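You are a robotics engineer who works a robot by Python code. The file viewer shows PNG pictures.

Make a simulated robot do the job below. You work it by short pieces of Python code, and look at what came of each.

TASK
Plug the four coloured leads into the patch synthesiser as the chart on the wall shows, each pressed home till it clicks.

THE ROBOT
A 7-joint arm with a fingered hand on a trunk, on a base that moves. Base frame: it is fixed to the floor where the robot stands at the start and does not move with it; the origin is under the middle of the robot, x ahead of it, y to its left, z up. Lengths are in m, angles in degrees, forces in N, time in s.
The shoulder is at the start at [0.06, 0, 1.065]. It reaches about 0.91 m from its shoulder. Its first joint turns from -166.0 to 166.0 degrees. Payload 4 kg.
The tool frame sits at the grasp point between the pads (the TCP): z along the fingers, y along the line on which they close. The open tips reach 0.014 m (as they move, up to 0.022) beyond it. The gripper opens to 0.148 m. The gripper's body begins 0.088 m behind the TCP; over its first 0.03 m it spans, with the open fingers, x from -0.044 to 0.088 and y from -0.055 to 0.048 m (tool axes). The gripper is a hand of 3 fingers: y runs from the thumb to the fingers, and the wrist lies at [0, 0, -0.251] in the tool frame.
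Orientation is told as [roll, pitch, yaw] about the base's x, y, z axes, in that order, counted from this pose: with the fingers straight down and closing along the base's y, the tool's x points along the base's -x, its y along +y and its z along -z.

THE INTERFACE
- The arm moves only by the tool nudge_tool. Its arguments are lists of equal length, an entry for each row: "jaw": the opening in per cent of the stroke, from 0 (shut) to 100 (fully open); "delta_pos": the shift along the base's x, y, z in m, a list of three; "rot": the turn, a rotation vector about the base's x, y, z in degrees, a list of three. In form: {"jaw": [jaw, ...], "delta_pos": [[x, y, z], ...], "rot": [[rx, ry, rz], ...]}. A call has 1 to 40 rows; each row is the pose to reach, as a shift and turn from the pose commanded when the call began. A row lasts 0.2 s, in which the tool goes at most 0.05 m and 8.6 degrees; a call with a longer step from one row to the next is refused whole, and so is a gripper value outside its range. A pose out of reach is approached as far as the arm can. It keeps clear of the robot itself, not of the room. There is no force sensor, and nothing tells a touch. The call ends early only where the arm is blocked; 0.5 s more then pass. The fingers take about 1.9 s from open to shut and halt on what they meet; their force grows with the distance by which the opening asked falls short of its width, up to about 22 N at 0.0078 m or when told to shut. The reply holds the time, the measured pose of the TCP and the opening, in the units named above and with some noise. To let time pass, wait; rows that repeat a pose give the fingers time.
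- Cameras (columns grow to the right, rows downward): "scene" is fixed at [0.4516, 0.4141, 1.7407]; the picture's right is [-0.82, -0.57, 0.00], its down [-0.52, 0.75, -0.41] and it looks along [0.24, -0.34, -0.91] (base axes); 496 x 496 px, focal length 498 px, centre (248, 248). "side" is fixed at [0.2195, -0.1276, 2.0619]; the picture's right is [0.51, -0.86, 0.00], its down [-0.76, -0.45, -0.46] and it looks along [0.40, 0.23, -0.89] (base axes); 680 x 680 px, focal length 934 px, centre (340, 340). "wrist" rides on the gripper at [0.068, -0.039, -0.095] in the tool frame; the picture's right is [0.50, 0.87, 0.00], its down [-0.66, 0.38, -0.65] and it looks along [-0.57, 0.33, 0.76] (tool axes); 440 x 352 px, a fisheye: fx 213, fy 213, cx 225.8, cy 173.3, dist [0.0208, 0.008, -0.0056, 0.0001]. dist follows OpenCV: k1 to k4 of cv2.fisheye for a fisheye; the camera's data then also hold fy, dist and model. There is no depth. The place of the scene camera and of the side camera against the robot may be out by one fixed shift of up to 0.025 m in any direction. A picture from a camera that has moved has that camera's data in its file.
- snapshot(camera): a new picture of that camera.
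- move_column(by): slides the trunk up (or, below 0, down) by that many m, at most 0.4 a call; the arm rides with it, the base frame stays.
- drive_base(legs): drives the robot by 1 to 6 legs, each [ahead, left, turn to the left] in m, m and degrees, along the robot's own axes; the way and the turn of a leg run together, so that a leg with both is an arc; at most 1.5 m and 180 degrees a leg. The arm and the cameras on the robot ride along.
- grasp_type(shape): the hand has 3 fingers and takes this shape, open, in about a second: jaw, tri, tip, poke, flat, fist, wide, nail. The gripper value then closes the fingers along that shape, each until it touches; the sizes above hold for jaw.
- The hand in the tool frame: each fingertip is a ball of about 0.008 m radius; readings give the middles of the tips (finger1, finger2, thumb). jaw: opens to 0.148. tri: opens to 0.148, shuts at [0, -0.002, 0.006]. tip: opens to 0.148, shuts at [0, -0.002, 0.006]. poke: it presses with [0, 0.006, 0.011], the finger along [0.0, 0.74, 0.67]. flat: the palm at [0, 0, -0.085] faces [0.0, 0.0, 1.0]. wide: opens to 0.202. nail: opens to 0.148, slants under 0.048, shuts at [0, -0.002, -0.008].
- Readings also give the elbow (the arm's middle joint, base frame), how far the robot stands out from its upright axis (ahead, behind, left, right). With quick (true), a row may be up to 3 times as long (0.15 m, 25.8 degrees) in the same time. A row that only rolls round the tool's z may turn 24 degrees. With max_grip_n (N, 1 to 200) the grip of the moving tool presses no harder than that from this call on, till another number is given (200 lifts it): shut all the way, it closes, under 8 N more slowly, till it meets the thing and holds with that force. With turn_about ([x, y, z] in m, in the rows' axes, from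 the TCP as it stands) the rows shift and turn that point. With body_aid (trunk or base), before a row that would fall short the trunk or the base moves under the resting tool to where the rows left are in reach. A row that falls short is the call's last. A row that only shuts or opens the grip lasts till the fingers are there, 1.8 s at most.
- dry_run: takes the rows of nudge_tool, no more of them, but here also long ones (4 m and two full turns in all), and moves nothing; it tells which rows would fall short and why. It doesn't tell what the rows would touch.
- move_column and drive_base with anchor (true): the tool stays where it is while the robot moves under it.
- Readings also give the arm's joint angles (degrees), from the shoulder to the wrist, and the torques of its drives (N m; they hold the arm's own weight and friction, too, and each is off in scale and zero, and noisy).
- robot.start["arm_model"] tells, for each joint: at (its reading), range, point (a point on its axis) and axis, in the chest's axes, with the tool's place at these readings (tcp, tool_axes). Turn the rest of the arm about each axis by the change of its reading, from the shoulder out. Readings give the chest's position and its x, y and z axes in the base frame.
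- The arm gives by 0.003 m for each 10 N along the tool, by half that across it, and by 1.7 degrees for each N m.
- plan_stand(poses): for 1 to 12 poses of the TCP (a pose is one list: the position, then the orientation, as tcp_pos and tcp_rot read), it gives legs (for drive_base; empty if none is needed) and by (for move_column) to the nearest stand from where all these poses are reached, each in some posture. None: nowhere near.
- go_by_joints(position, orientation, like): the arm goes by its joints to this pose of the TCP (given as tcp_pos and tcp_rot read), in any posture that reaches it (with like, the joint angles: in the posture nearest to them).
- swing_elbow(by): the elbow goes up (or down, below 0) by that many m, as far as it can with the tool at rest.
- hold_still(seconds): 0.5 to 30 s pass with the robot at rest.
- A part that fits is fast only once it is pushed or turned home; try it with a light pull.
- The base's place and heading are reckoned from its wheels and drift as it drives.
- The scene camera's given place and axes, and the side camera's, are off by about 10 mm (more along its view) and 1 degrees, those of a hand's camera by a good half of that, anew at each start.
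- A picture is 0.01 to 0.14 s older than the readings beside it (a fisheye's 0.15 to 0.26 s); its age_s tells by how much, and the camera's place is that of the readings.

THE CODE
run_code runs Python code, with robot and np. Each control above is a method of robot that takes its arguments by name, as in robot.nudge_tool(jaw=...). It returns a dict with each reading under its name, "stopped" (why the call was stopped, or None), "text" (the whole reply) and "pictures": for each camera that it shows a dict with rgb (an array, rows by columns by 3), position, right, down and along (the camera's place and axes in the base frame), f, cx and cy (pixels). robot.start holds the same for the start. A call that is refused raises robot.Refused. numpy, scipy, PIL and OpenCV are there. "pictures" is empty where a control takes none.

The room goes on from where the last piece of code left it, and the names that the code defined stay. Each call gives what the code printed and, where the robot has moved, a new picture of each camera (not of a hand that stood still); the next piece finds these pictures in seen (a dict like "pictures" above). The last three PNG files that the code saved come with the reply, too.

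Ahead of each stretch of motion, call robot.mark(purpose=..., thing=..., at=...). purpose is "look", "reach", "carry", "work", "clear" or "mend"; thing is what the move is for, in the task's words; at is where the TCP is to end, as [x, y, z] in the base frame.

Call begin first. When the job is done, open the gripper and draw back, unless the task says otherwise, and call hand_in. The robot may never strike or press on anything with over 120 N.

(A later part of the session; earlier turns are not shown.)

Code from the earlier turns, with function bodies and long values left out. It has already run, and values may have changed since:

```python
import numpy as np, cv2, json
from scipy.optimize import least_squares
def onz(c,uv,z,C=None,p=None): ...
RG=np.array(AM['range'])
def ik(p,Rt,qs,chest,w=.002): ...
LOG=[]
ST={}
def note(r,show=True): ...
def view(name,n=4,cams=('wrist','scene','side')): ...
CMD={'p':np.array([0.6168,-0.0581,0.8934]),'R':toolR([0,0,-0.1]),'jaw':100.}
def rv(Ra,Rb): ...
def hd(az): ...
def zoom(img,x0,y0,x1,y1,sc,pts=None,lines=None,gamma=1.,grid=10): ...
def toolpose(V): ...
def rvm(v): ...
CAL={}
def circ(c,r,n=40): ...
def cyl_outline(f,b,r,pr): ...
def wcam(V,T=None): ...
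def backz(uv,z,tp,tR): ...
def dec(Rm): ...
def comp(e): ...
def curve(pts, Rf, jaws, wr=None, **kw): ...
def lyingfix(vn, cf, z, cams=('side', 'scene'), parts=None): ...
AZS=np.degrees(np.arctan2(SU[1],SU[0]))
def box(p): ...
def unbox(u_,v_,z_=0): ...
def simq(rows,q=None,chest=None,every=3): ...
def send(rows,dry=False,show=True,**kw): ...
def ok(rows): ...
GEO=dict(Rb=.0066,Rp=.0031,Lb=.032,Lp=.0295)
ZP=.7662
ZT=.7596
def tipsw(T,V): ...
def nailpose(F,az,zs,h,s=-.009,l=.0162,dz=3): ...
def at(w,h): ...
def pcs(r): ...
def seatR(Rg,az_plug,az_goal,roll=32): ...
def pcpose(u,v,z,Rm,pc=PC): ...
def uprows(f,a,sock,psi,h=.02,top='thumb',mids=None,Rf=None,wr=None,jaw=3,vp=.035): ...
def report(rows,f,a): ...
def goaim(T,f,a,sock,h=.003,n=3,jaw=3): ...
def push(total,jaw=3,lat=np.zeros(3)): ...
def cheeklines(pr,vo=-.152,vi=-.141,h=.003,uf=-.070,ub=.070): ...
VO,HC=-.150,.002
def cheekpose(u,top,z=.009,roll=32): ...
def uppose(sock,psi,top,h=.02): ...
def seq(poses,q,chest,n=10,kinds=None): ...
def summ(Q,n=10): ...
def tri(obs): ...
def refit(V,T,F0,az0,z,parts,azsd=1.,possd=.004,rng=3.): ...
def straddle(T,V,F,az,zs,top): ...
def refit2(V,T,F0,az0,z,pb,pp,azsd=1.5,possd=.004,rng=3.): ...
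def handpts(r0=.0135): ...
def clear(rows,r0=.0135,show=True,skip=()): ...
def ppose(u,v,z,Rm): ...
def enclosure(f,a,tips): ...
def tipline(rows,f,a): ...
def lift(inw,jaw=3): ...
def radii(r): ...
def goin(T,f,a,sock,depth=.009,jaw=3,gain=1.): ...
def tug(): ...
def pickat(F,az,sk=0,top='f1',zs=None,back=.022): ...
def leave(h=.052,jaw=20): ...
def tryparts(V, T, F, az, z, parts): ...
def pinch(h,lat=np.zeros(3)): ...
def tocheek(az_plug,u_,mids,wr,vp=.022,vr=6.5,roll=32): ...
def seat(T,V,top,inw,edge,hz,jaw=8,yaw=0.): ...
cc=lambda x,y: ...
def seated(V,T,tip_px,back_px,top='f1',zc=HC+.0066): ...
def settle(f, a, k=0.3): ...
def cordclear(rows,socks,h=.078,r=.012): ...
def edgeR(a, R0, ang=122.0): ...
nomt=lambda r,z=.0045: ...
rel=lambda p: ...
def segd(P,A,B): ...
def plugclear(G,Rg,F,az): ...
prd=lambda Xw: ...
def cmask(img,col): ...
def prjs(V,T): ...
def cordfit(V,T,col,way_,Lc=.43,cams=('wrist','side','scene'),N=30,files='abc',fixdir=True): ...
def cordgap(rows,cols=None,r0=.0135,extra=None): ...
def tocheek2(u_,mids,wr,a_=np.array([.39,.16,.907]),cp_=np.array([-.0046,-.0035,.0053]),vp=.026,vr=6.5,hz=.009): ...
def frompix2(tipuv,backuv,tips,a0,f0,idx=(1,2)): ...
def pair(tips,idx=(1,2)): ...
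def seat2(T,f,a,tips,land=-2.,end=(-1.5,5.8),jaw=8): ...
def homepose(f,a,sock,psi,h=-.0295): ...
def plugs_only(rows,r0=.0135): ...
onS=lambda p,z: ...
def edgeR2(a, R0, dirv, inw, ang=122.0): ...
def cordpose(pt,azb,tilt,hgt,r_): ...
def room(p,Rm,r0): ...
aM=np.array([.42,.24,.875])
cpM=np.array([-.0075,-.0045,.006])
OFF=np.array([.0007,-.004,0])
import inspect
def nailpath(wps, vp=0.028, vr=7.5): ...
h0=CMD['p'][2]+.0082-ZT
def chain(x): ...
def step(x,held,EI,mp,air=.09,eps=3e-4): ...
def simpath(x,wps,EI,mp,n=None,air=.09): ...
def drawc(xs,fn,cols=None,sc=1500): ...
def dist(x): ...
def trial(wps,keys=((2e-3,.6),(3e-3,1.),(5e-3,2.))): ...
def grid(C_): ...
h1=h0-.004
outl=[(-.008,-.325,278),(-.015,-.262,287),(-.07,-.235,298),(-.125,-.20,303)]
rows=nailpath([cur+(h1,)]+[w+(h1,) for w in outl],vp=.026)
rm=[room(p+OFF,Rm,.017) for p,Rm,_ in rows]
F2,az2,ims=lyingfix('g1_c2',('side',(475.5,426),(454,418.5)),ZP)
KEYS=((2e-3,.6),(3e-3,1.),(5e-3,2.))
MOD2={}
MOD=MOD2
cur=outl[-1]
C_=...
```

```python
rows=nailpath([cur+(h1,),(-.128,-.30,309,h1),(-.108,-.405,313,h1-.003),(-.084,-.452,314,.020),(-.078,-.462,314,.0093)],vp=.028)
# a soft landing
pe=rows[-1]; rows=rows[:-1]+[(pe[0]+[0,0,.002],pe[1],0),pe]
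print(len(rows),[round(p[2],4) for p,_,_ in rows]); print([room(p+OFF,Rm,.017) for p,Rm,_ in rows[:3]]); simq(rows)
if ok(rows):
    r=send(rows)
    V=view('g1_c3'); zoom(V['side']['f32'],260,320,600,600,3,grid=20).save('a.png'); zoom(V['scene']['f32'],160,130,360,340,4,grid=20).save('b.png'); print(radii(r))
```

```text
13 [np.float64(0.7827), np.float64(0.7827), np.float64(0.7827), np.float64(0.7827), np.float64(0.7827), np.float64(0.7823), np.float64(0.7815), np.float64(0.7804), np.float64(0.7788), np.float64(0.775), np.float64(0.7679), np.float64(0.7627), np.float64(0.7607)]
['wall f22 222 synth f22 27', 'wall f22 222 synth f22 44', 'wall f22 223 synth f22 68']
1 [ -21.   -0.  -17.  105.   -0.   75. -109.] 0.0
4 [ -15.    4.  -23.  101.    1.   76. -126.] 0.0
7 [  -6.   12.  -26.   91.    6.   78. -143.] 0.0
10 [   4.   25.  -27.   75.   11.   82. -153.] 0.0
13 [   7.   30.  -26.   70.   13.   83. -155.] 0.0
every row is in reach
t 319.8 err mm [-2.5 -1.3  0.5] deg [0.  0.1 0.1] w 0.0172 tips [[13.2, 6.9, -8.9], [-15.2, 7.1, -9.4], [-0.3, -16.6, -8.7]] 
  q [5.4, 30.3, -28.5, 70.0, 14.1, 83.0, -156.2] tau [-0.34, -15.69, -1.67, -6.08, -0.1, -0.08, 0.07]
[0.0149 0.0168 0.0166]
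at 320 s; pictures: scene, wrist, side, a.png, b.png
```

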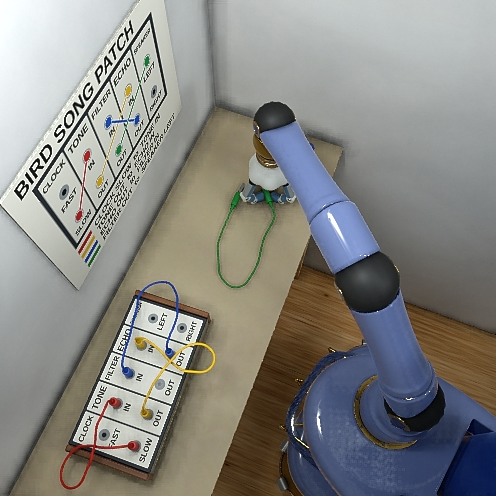

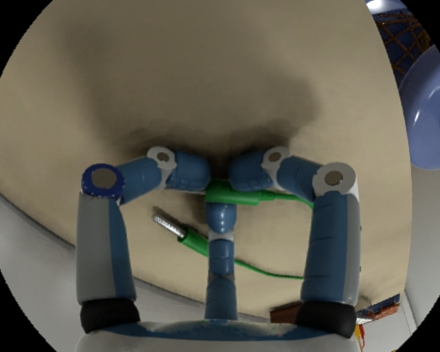

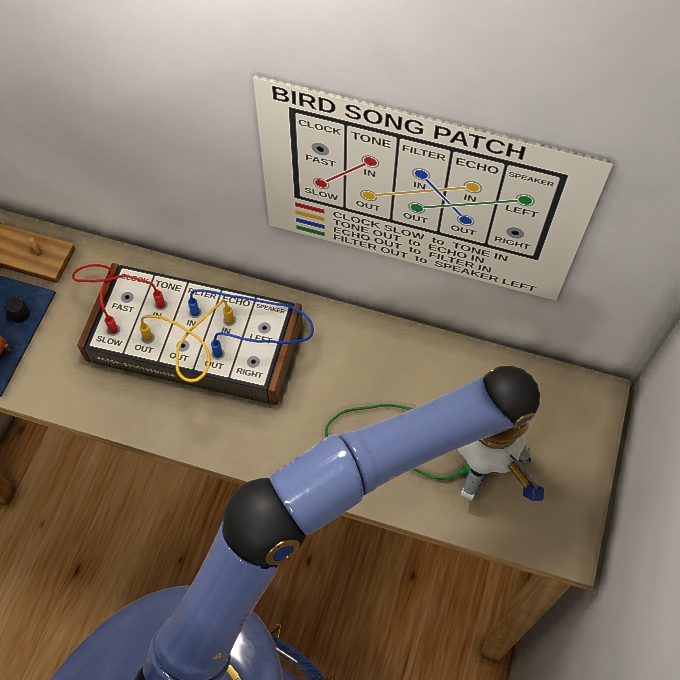

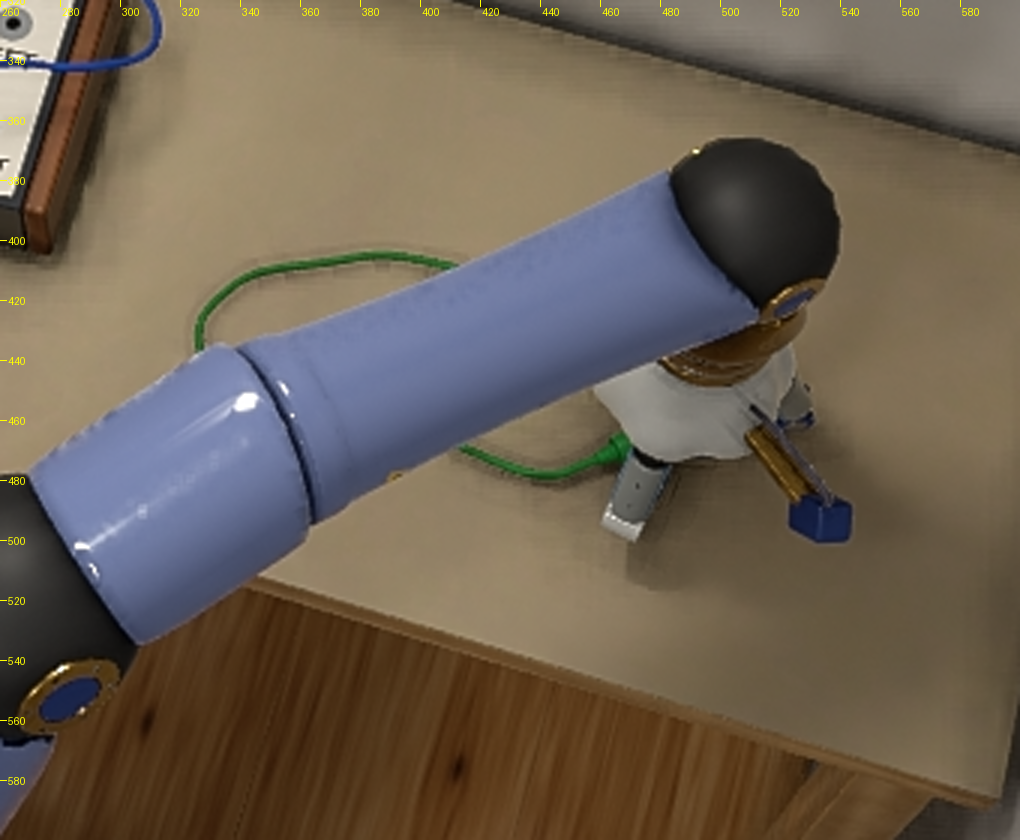

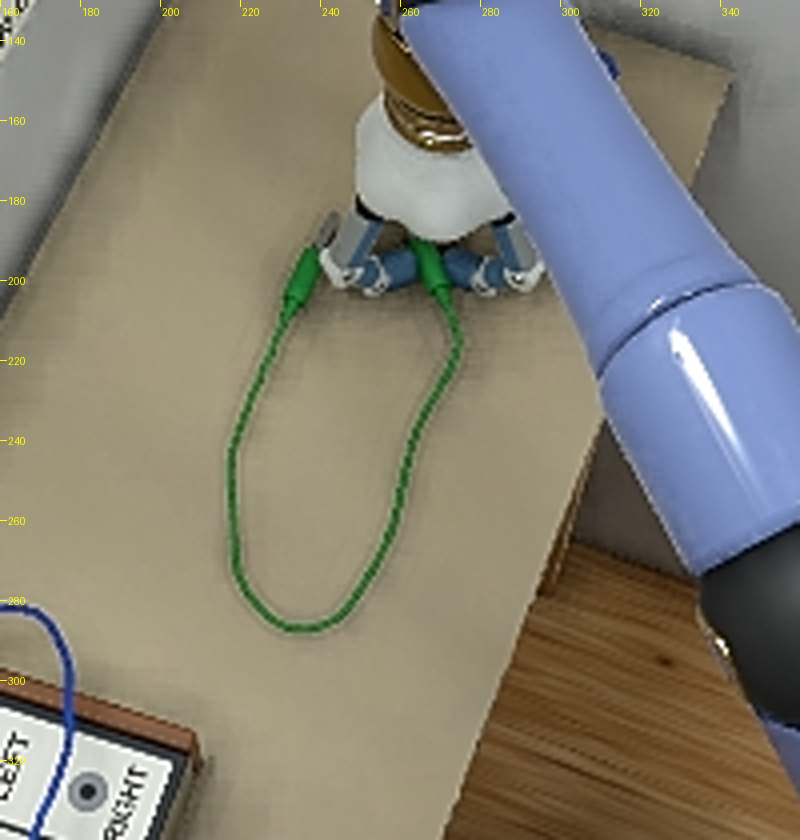

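```python
b=CMD['p'].copy(); Rm=CMD['R']
robot.mark(purpose='clear',thing='green lead',at=[float(v) for v in b+[0,0,.05]])
r=send([(b,Rm,10),(b,Rm,16),(b,Rm,22),(b+[0,0,.002],Rm,22),(b+[0,0,.012],Rm,22),(b+[0,0,.032],Rm,24),(b+[0,0,.05],Rm,30)],max_grip_n=8)
V=view('g1_down'); zoom(V['side']['f32'],400,380,560,520,6,grid=20).save('a.png'); zoom(V['scene']['f32'],200,150,320,260,8,grid=10).save('b.png')
```

```text
t 322.7 err mm [-0.7 -1.7  0.1] deg [-0.1  0.1  0.1] w 0.0467 tips [[26.2, 15.9, -8.2], [-25.9, 15.5, -8.1], [0.4, -30.3, -7.9]] 
  q [7.2, 30.5, -28.0, 60.6, 13.8, 91.8, -155.3] tau [0.46, -14.61, -1.42, -6.35, -0.01, 0.05, 0.07]
at 323 s; pictures: scene, wrist, side, a.png, b.png
```

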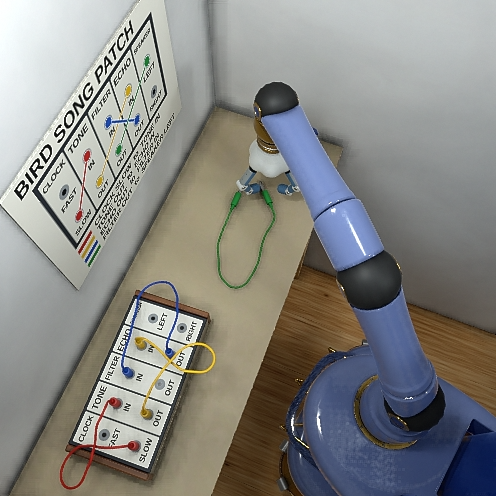

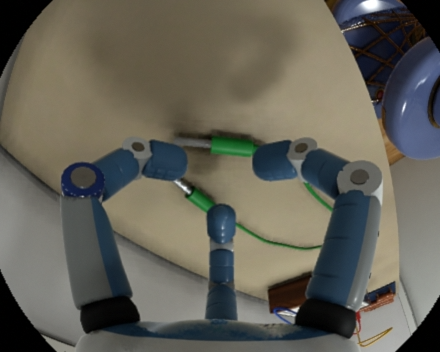

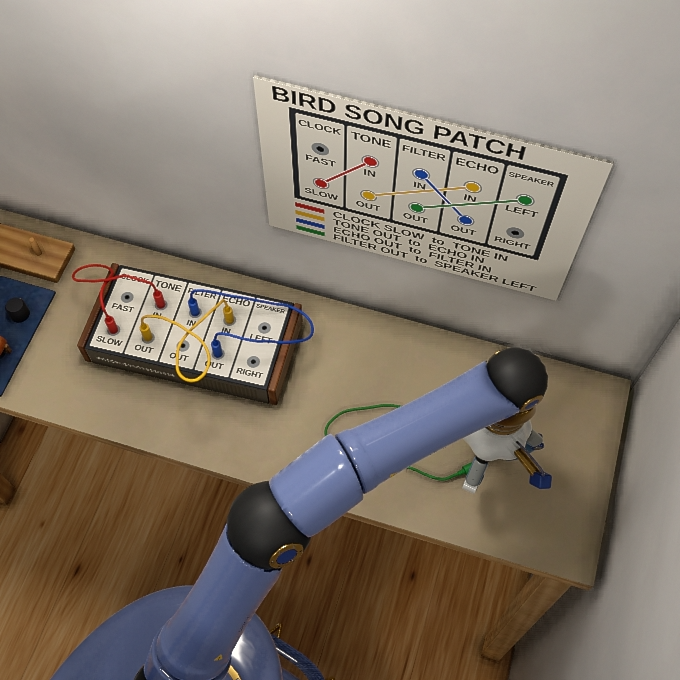

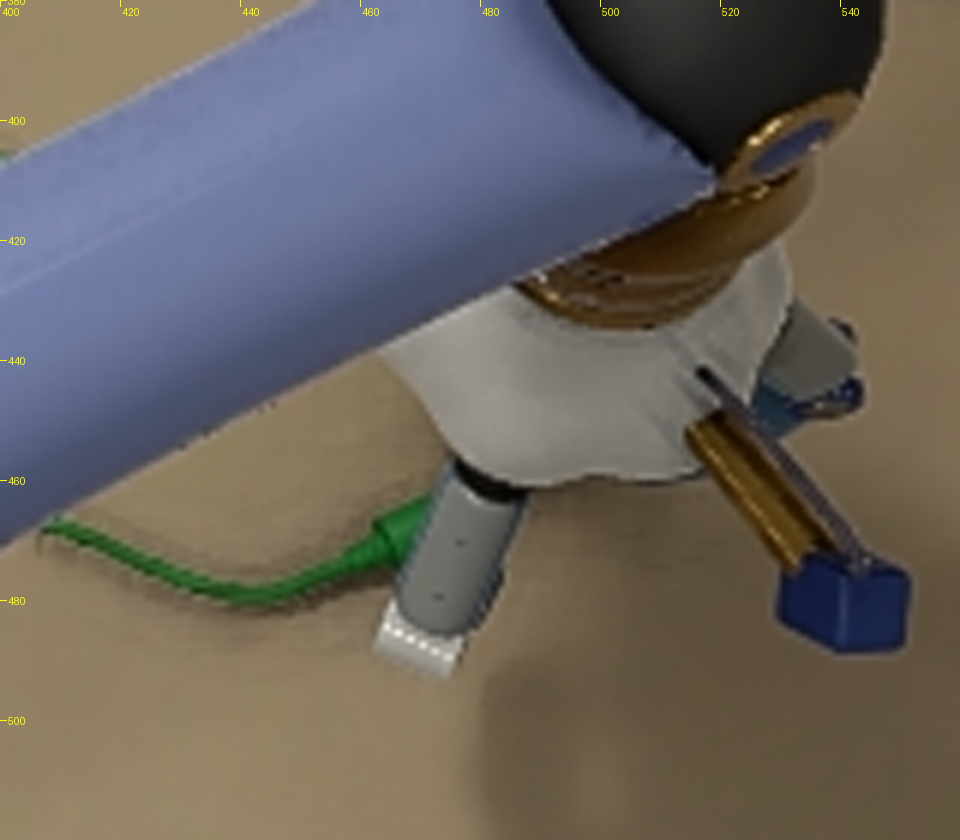

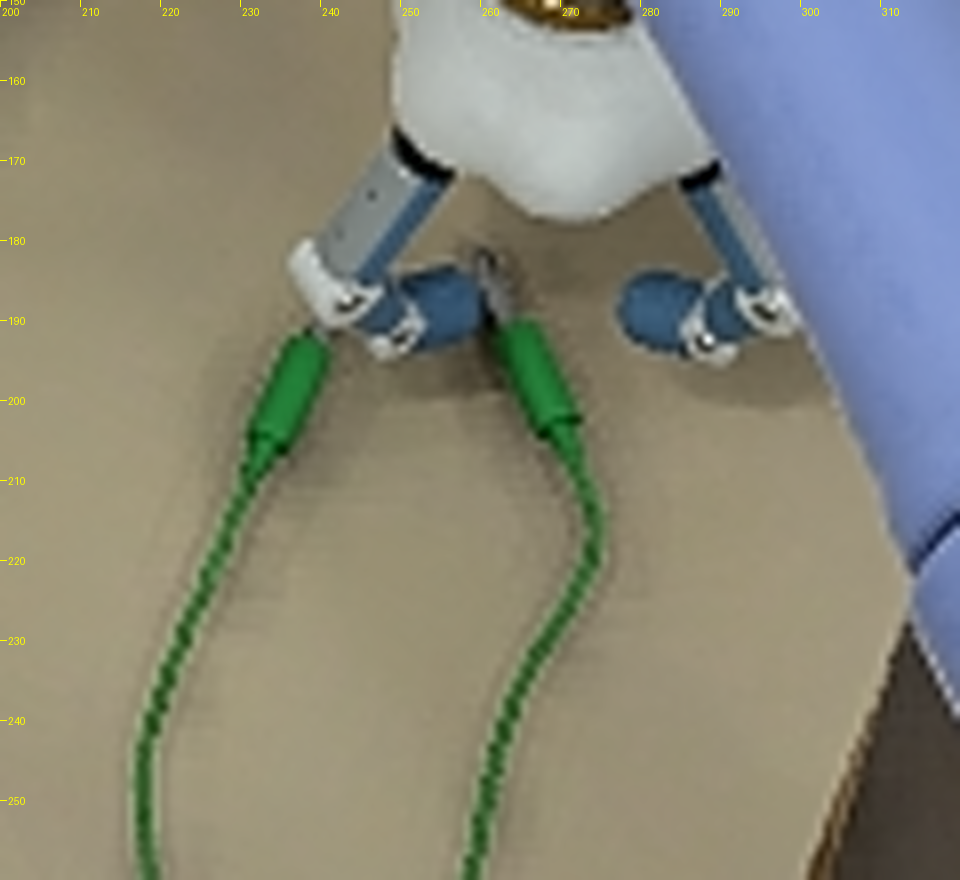

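```python
T=(CMD['p']+OFF,toolpose(V)[1])
Fa=backz((211.5,146),ZP,*T); Ba=backz((252,150),ZP,*T); aza=np.degrees(np.arctan2(*(Fa-Ba)[1::-1])); print(box(Fa),aza-AZS,np.linalg.norm(Fa-Ba))
Fg1,azg1,im=refit2(V,T,Fa,aza,ZP,[('side','Rb',1,-.028,-.003,8),('side','Rb',-1,-.028,-.003,8),('front',[-50,-35,35,50])],[('side','Rp',1,.005,.024,5),('side','Rp',-1,.005,.024,5)],azsd=5); im.save('a.png')
print(Fg1,box(Fg1),azg1-AZS)
print(box(onz('scene',(264.2,190.3),ZP,CAL['C'])),box(onz('scene',(238.8,192.5),ZP,CAL['C'])))
G,Rg=pickat(Fg1,azg1,7); print(room(G,Rg,.0229),plugclear(G,Rg,Fg1,azg1))
P_,lab_=handpts(.0229); W_=G+P_[:,:3]@Rg.T; print('to g2',(segd(W_,F2+.03*hd(az2),F2-.1*hd(az2))-P_[:,3]-.0066).min())
hov=G-OFF+[0,0,.015]
Rs=edgeR(aM/np.linalg.norm(aM),Rg)[0]; pc=pcpose(-.045,VO-.0025,HC+.014,Rs,cpM)
qn=np.array(ST['r']['joint angles'],float); ch=np.array(ST['r']['chest position']); print(ch, np.linalg.norm(rv(Rg,CMD['R'])),np.linalg.norm(rv(Rs,Rg)))
for cz in(.64,.67,.70,ch[2]):
    c=ch.copy(); c[2]=cz; q_,_e=ik(CMD['p'],CMD['R'],qn,c)
    Q,w=seq([(CMD['p'],CMD['R']),(hov,Rg),(pc,Rs)],q_,c); print(round(cz,3),summ(Q),round(w,2),Q[0].round(0),Q[10].round(0),Q[20].round(0))
```

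```text
[-0.0784 -0.4625 -0.0479] -49.59010120270477 0.032518161398778805
refit 0.0005 -0.0033 dz 0.0029 daz -0.6 cost 14.2
[ 0.7408 -0.0739  0.7691] [-0.0806 -0.4651 -0.045 ] -50.185331297000076
[-0.0791 -0.4678 -0.0479] [-0.0273 -0.4445 -0.0479]
wall cam 191 synth cam 188 [(np.str_('th0'), np.float64(4.6)), (np.str_('th0'), np.float64(7.5)), (np.str_('th0'), np.float64(13.4))]
to g2 0.04181997011012806
[0.1963 0.1333 0.7426] 153.29272309519783 52.088374890646165
0.64 margin 0 maxstep 70 min|j6| 16 7.29 [  22.   38.   -2.   26.    1.  115. -147.] [ 164.   11.  140.  114. -164.  -19. -139.] [ 131.   29.  144.  122. -159.  -22. -126.]
0.67 margin 0 maxstep 71 min|j6| 3 6.18 [  13.   36.  -27.   38.   16.  109. -153.] [ 164.   12.  143.  127. -131.    3. -172.] [ 128.   30.  141.  127. -157.  -17. -130.]
0.7 margin 0 maxstep 73 min|j6| 1 5.06 [  10.   33.  -28.   49.   15.  101. -154.] [ 164.   10.  144.  129. -129.    5. -172.] [ 123.   31.  136.  131. -155.  -11. -134.]
0.743 margin 0 maxstep 57 min|j6| 3 3.47 [   7.   31.  -28.   61.   14.   92. -155.] [ 164.    6.  144.  131. -127.    7. -172.] [ 114.   34.  127.  137. -157.   -3. -137.]
at 323 s; pictures: a.png
```

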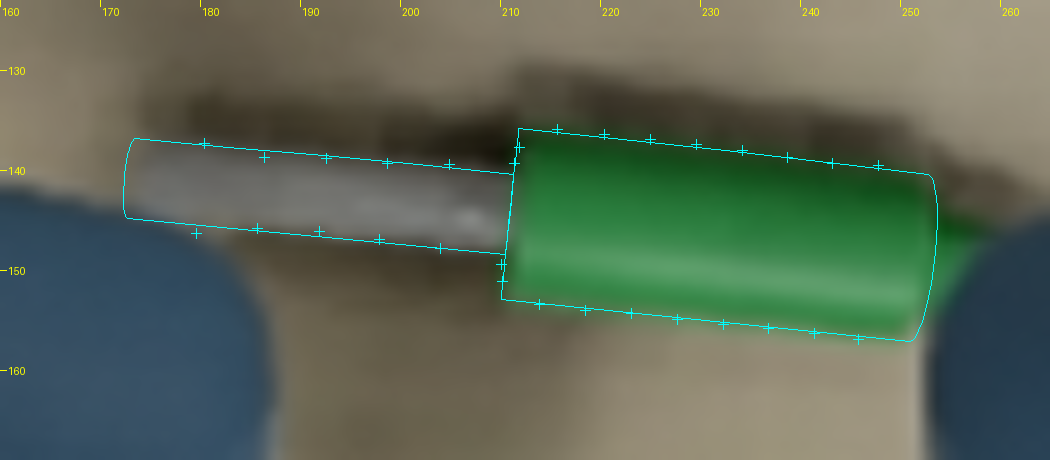

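```python
Fg1=unbox(-.079,-.4635,0); Fg1[2]=ZP; azg1=AZS-50.
G,Rg=pickat(Fg1,azg1,7); hov=G-OFF+[0,0,.015]
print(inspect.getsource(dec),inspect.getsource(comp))
print(dec(CMD['R']),dec(Rg))
for L in LOG[-60:]:
    print(L['time_s'],np.round(L['joint angles']).astype(int).tolist(),np.round(L['chest position'],3).tolist(),(box(np.array(L['tcp_pos']))*1000).round(0).tolist(),L['width'])
```

```text
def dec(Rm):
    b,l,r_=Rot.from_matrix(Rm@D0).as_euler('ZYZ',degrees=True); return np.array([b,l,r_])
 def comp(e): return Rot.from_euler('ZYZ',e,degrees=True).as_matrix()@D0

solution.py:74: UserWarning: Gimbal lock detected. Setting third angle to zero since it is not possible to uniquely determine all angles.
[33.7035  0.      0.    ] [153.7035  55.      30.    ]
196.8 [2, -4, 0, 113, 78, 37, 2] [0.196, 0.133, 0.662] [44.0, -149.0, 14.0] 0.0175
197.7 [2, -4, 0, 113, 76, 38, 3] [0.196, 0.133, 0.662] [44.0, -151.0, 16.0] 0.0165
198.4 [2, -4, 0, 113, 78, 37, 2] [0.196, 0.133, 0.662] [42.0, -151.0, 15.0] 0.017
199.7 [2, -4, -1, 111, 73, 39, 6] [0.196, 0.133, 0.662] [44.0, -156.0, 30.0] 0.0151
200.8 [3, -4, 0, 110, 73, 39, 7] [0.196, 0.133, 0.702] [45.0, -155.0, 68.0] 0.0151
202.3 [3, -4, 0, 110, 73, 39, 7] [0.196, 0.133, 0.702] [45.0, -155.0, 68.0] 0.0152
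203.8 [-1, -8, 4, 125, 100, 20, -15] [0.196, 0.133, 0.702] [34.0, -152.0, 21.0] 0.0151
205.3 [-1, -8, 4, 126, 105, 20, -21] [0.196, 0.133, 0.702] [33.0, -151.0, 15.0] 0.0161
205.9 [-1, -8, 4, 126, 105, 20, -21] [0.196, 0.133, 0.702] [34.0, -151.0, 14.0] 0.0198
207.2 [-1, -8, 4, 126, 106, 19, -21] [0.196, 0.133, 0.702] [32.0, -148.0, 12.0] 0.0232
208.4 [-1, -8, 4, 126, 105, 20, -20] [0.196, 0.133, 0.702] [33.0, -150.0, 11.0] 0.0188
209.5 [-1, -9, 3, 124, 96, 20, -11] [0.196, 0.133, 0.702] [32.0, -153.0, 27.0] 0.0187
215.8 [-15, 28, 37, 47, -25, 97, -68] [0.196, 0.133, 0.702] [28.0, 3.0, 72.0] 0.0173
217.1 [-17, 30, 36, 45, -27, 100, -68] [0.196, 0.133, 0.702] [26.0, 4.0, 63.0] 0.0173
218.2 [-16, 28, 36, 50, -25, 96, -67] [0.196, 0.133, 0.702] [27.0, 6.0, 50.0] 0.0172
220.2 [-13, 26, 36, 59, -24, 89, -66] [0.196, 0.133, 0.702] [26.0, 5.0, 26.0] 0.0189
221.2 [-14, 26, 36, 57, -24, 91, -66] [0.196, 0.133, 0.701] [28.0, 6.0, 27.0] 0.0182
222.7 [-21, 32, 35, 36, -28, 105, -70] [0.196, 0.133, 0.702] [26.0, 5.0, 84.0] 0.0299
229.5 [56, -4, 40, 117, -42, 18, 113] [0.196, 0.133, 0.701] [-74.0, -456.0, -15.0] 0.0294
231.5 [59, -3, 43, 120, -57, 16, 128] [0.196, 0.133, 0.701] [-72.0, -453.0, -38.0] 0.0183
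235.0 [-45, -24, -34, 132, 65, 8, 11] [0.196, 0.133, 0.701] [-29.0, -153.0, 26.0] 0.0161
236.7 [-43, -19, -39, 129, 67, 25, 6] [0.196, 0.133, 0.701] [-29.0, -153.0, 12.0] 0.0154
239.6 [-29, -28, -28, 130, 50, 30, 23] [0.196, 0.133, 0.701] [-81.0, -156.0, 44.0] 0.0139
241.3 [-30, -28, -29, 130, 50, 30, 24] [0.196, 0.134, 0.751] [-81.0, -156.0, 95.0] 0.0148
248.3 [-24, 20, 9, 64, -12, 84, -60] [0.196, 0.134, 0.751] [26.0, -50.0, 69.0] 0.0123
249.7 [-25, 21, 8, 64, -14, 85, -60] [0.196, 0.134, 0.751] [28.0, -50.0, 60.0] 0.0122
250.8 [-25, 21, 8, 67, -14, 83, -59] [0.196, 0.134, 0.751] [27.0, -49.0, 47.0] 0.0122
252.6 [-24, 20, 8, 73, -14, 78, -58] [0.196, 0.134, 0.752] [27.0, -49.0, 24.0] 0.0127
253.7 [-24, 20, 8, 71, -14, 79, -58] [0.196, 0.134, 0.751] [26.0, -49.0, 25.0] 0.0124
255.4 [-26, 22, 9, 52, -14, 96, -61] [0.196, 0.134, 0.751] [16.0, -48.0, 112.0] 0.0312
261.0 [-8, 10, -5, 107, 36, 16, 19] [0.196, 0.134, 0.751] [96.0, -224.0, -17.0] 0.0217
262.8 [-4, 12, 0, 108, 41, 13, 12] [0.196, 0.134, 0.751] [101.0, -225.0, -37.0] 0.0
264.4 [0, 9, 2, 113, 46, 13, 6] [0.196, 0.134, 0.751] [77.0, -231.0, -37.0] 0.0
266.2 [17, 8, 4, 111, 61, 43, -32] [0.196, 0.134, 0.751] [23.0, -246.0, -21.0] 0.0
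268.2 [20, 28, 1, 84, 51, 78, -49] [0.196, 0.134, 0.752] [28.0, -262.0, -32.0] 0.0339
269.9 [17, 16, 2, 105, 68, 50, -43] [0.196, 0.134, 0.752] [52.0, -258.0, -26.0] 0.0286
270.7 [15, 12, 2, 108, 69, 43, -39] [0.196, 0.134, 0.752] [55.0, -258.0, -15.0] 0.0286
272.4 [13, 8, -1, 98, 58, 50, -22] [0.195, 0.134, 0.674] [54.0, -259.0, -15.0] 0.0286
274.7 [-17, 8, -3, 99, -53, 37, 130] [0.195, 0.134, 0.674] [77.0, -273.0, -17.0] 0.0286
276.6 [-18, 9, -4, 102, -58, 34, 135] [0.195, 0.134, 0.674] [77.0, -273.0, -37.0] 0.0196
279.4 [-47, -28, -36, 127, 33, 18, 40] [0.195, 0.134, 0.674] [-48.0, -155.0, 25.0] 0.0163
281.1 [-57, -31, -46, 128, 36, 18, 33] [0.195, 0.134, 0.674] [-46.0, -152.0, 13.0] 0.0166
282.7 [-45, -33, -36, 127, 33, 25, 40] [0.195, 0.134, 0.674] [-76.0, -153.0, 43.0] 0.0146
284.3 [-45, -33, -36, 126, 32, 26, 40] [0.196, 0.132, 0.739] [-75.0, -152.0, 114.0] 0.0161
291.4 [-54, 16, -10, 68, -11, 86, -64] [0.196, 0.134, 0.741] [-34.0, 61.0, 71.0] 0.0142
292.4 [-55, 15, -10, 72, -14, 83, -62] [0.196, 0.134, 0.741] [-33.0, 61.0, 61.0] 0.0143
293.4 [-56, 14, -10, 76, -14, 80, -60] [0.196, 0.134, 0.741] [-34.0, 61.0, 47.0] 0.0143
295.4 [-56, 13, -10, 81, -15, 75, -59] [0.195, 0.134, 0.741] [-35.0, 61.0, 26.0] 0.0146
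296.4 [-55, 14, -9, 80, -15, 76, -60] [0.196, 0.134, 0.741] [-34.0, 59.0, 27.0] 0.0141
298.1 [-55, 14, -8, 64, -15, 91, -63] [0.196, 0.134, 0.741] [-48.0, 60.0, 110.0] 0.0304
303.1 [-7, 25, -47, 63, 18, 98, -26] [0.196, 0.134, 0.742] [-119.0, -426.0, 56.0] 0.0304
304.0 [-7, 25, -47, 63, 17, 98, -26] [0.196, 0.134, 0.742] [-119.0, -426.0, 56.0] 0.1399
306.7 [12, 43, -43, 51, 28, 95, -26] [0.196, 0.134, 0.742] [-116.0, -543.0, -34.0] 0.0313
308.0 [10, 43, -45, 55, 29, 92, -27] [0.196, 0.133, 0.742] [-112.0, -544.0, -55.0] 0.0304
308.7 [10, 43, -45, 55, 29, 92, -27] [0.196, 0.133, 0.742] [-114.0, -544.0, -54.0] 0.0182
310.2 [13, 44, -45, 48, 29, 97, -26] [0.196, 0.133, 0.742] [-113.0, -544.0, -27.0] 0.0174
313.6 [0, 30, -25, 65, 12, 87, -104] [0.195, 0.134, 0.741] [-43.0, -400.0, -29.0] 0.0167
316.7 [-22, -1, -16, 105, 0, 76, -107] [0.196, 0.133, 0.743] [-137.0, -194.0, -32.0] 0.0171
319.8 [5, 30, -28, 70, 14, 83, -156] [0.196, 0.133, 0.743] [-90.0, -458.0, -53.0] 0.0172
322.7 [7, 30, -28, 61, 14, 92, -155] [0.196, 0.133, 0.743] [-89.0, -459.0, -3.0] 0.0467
at 323 s; pictures: none, as the robot has not moved
```

```python
eb=dec(Rg); y0=33.7035
def Rf1(w,lag=.35):
    l=np.clip((w-lag)/(1-lag),0,1); return comp([eb[0],eb[1]*l,(y0-eb[0])+w*((eb[2]-360)-(y0-eb[0]))])
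print(np.linalg.norm(rv(Rf1(0),CMD['R'])),np.linalg.norm(rv(Rf1(1),Rg)))
Rs=edgeR(aM/np.linalg.norm(aM),Rg)[0]; pc=pcpose(-.045,VO-.0025,HC+.014,Rs,cpM)
for cz in(.60,.63,.66,.69,.72,ch[2]):
    c=ch.copy(); c[2]=cz; q_,_e=ik(CMD['p'],CMD['R'],qn,c); Q=[q_]; w=0
    for x in np.linspace(0,1,31)[1:]:
        q_,e=ik(CMD['p']+(hov-CMD['p'])*x,Rf1(x),q_,c); Q.append(q_); w=max(w,e)
    Q2,w2=seq([(hov,Rg),(hov-[0,0,.02],Rg),(pc,Rs)],q_,c,n=14); print(round(cz,3),summ(np.array(Q)),'|',summ(Q2),round(max(w,w2),2),Q[0].round(0),Q[-1].round(0),Q2[-1].round(0))
```

```text
3.631977063530586e-05 3.9446548645982855e-14
0.6 margin 0 maxstep 12 min|j6| 30 | margin 32 maxstep 6 min|j6| 26 2.3 [  23.   35.   -1.   25.    0.  115. -147.] [ 19. -11.  -0. 107. -12.  30.  74.] [-24. -23. -20. 115.  41.  34.  41.]
0.63 margin 0 maxstep 9 min|j6| 24 | margin 27 maxstep 7 min|j6| 21 0.92 [  23.   37.   -1.   26.    1.  115. -147.] [ 20. -10.   1. 112. -14.  24.  77.] [-33. -25. -26. 120.  40.  28.  39.]
0.66 margin 3 maxstep 12 min|j6| 23 | margin 22 maxstep 5 min|j6| 18 0.0 [  14.   37.  -27.   33.   17.  112. -153.] [-15. -12. -30. 116. -37.  23.  98.] [-63. -35. -44. 125. -11.  18.  82.]
0.69 margin 12 maxstep 15 min|j6| 18 | margin 17 maxstep 6 min|j6| 13 0.0 [  10.   33.  -28.   46.   15.  103. -154.] [-15. -10. -31. 121. -45.  18. 106.] [-67. -37. -47. 130. -21.  13.  90.]
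0.72 margin 17 maxstep 20 min|j6| 13 | margin 13 maxstep 9 min|j6| 9 0.0 [   8.   31.  -28.   55.   14.   96. -155.] [-15.  -8. -31. 125. -57.  13. 119.] [-70. -38. -51. 134. -37.   9. 103.]
0.743 margin 17 maxstep 28 min|j6| 10 | margin 10 maxstep 11 min|j6| 5 0.01 [   7.   31.  -28.   61.   14.   92. -155.] [-19.  -6. -36. 127. -74.  10. 137.] [-71. -38. -55. 137. -55.   5. 120.]
at 323 s; pictures: none, as the robot has not moved
```

```python
robot.mark(purpose='reach',thing='green lead',at=[float(v) for v in G-OFF])
note(robot.grasp_type(shape='jaw'),False); CMD['jaw']=100
r=note(robot.move_column(by=-.068,anchor=True)); print((np.array(r['tcp_pos'])-CMD['p'])*1000)
yaws=np.cumsum([5,12,17,17,17,17,17,13]); R0=CMD['R']; p0=CMD['p'].copy()
rows=[(p0,rvm(np.radians([0,0,-y]))@R0,j) for y,j in zip(yaws,[90,80,70,60,50,40,30,20])]
ya=y0-yaws[-1]; tot=(eb[0]+eb[2]-360)-ya
def Rf2(w):
    l=w*w*(3-2*w)*.5+.5*w**1.4; return comp([eb[0],eb[1]*l,(ya-eb[0])+tot*(1-(1-w)**1.25)])
keep=dict(CMD); CMD.update(R=rows[-1][1],jaw=20)
mid=(p0+hov)/2; mid[2]=p0[2]+.002
r2=curve([mid,hov],Rf2,[20,20],wr=[.7,1],vr=8.)
CMD.update(keep); rows=rows+r2[1:]
print(len(rows),[round(np.linalg.norm(rv(b[1],a[1])),1) for a,b in zip(rows,rows[1:])]); clear(rows[7:],r0=.0229); simq(rows); print(ok(rows))
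```

```text
t 325.2 tcp [0.731, -0.0706, 0.8112] [0.1, 0.1, 33.8] w 0.1461 stopped None
 tips [[0.0697, 0.0409, 0.0063], [-0.0707, 0.0411, 0.0057], [0.0, -0.0823, 0.006]] 
 q [11.4, 35.1, -28.8, 40.3, 16.9, 107.3, -154.4] tau [-0.14, -15.82, -1.39, -5.18, -0.04, -0.1, -0.01] 
 base [0.1961, 0.132, -0.2] chest [0.195, 0.1345, 0.6755]
[-0.7319 -2.0887  0.5   ]
23 [np.float64(12.0), np.float64(17.0), np.float64(17.0), np.float64(17.0), np.float64(17.0), np.float64(17.0), np.float64(13.0), np.float64(8.6), np.float64(7.8), np.float64(7.8), np.float64(7.8), np.float64(7.8), np.float64(7.8), np.float64(7.8), np.float64(7.8), np.float64(7.8), np.float64(7.8), np.float64(7.8), np.float64(7.8), np.float64(7.8), np.float64(5.9), np.float64(2.7)]
1:table/f10 40 | 2:table/th0 40 | 3:table/th0 40 | 4:table/th0 39 | 5:table/th0 38 | 6:table/th0 37 | 7:table/th0 35 | 8:table/th0 34 | 9:table/th0 33 | 10:table/th0 32 | 11:table/th1 32 | 12:table/th1 30 | 13:table/th1 28 | 14:table/th1 23 | 15:table/th1 18 | 16:table/th1 15
1 [  11.   36.  -30.   39.   18.  108. -149.] 0.0
4 [   9.   37.  -37.   39.   22.  108. -105.] 0.0
7 [  6.  38. -45.  39.  28. 109. -56.] 0.0
10 [  1.  36. -51.  47.  29. 104. -29.] 0.0
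13 [-13.  27. -59.  64.  26.  88. -10.] 0.0
16 [-33.  17. -70.  83.  20.  66.  12.] 0.0
19 [ -71.   14. -104.  100.   21.   44.   29.] 0.0
22 [ -89.   19. -122.  116.   42.   25.   27.] 0.0
23 [ -92.   19. -124.  119.   45.   21.   26.] 0.0
every row is in reach
True
at 325 s; pictures: scene, wrist, side
```

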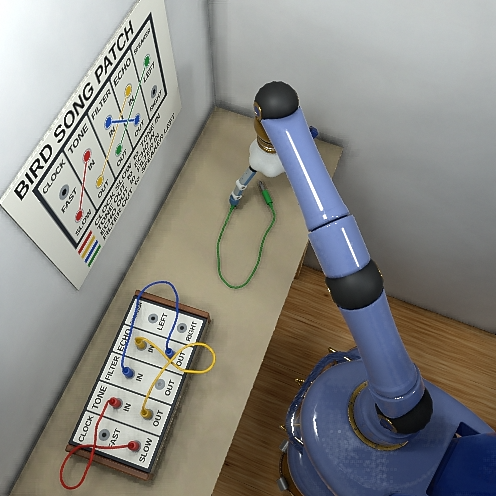

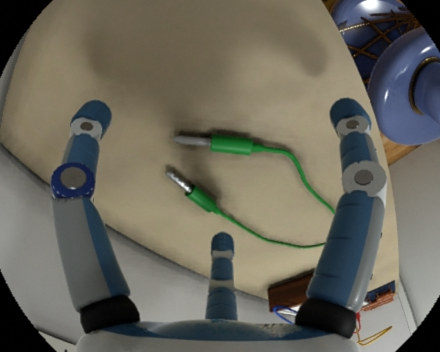

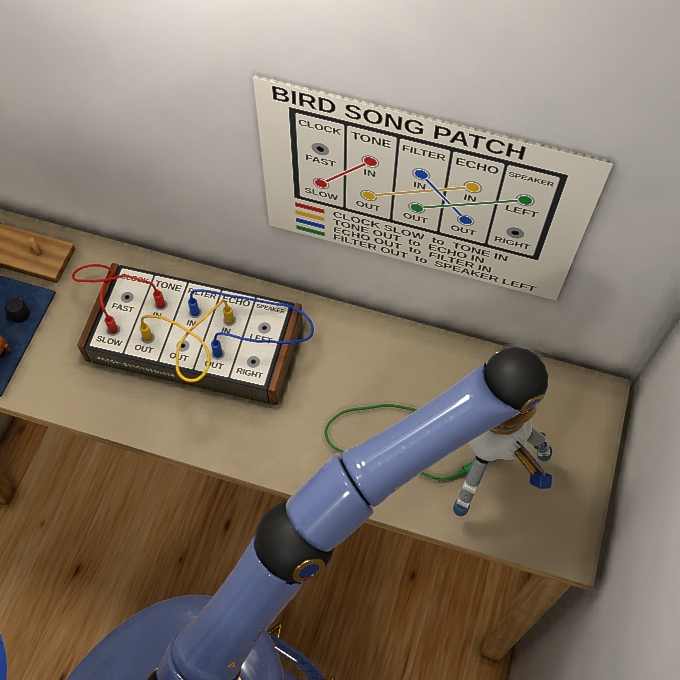

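```python
keep=dict(CMD); CMD.update(R=rows[7][1],jaw=20)
r2=curve([mid,hov],Rf2,[20,20],wr=[.7,1],vr=7.5)
CMD.update(keep); rows=rows[:8]+r2[1:]
print(max(np.linalg.norm(rv(b[1],a[1])) for a,b in zip(rows[7:],rows[8:])))
r=send(rows)
V=view('g1_hov2'); T=(CMD['p']+OFF,toolpose(V)[1]); pr=wcam(V,T)
zoom(V['wrist']['f32'],140,90,300,250,6,lines=[cyl_outline(Fg1,Fg1-.032*hd(azg1),GEO['Rb'],pr),cyl_outline(Fg1+.0295*hd(azg1),Fg1,.0032,pr)]+[circ(np.array(t),.008) for t in V['r']['fingertips']]).save('a.png')
```

```text
8.050393124690554
t 330.6 err mm [-0.5 -1.4  0.7] deg [ 0.  -0.2 -0. ] w 0.0292 tips [[19.1, 11.5, 5.8], [-18.5, 10.9, 5.7], [-0.7, -22.3, 6.1]] 
  q [-97.8, 17.3, -128.3, 118.6, 38.8, 19.8, 30.9] tau [0.1, 0.44, -2.07, -6.84, 0.21, -0.82, 0.07]
at 331 s; pictures: scene, wrist, side, a.png
```

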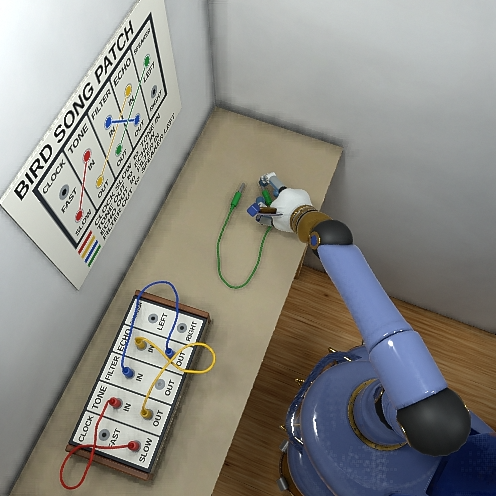

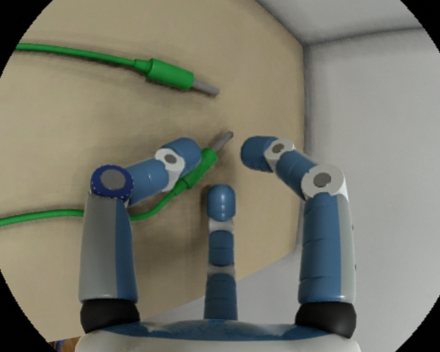

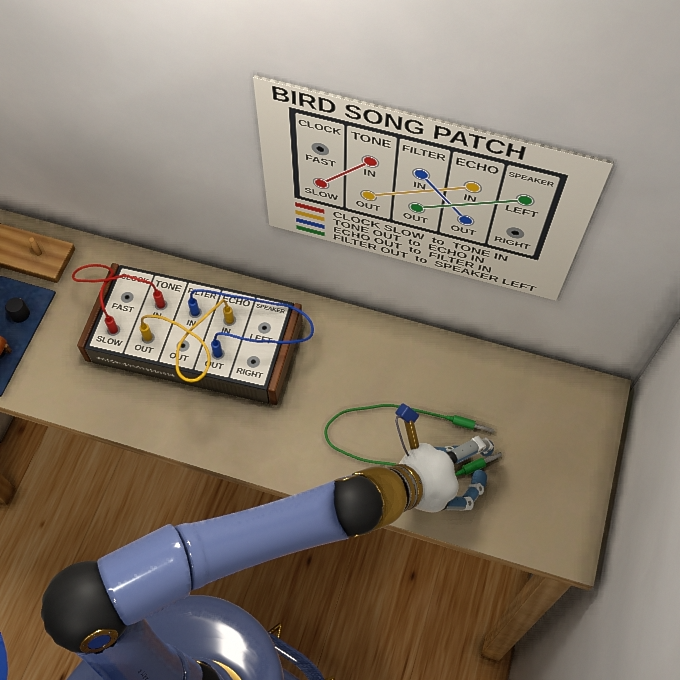

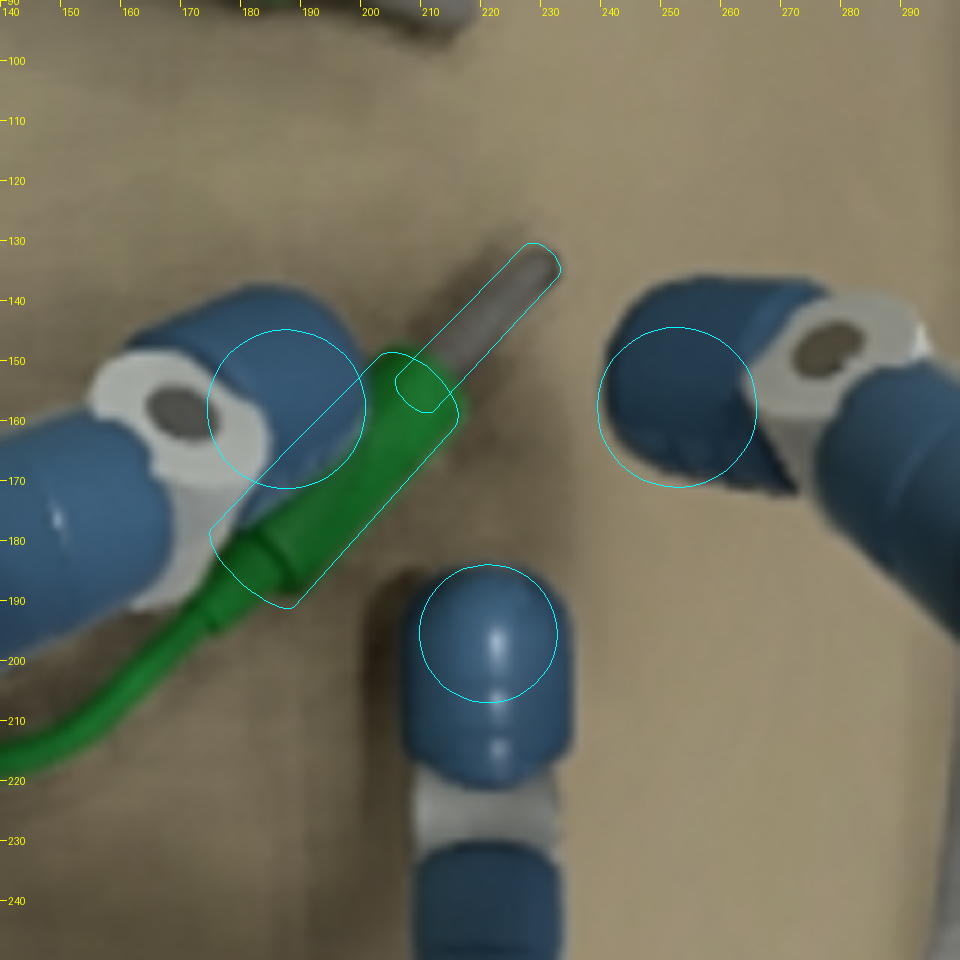

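```python
Fn,azn,im=refit2(V,T,Fg1,azg1,ZP,[('side','Rb',1,-.031,-.003,8),('front',[-45,-30,-15,0,15,30,45,60]),('back',[110,120])],None); im.save('a.png')
s,l,h=straddle(T,V,Fn,azn,ZT,'f1')
print(RG)
keep=dict(CMD); CMD['p']=CMD['p']-[0,0,.021]
rowsC=tocheek2(-.045,[lambda b:b+[-.008,.008,.028],[-.075,-.33,.012],[-.05,-.215,.028]],[.08,.5,.85],a_=aM,cp_=cpM,vr=7.5,hz=.0075,vp=.036)
print(len(rowsC)); clear(rowsC); cordgap(rowsC); qC,_=simq(rowsC,every=2)
CMD.update(keep); d=send([(CMD['p']-[0,0,.021],CMD['R'],20)]+rowsC,dry=True); print(d['text'])
```

```text
refit 0.0018 -0.0004 dz -0.0 daz -0.8 cost 1.4
pinch middle: along -0.0253 left 0.0000 height 0.0241 tips [(np.float64(-0.0064), np.float64(0.002), np.float64(0.0516)), (np.float64(-0.0227), np.float64(-0.0186), np.float64(0.0247)), (np.float64(-0.028), np.float64(0.0187), np.float64(0.0235))]
[[-164.  164.]
 [ -84.  118.]
 [-147.  147.]
 [   2.  147.]
 [-164.  164.]
 [-115.  115.]
 [-172.  172.]]
13
1:table/th1 4 | 2:table/f21 27 | 3:table/f21 37 | 4:table/f21 44 | 5:table/f21 49 | 6:table/f21 53 | 7:table/f21 57 | 8:table/f21 60 | 9:synth/th1 53 | 10:synth/th1 34 | 11:synth/th0 28 | 12:synth/f20 18 | 13:synth/f20 10
1:b/cam 183 | 2:b/cam 194 | 3:b/cam 190 | 4:b/cam 178 | 5:b/th2 156 | 6:b/th1 134 | 7:b/th1 109 | 8:b/th1 85 | 9:b/th1 63 | 10:b/th0 43 | 11:b/th0 30 | 12:b/f10 25 | 13:b/f10 24
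1 [ -98.   16. -127.  120.   39.   17.   31.] 0.0
3 [-109.   18. -143.  118.   52.   32.   17.] 0.0
5 [-114.   21. -147.  119.   61.   43.   12.] 0.0
7 [-115.   23. -147.  120.   69.   51.    9.] 0.0
9 [-119.   24. -147.  121.   76.   55.    8.] 0.0
11 [-124.   26. -146.  124.   82.   57.    7.] 0.0
13 [-125.   26. -145.  127.   85.   57.    4.] 0.0
every row is in reach
every row is in reach
fingertips at the last pose, as now bent (base frame): [[0.701, 0.229, 0.854], [0.686, 0.223, 0.819], [0.677, 0.254, 0.839]]
at 331 s; pictures: scene, wrist, side, a.png
```

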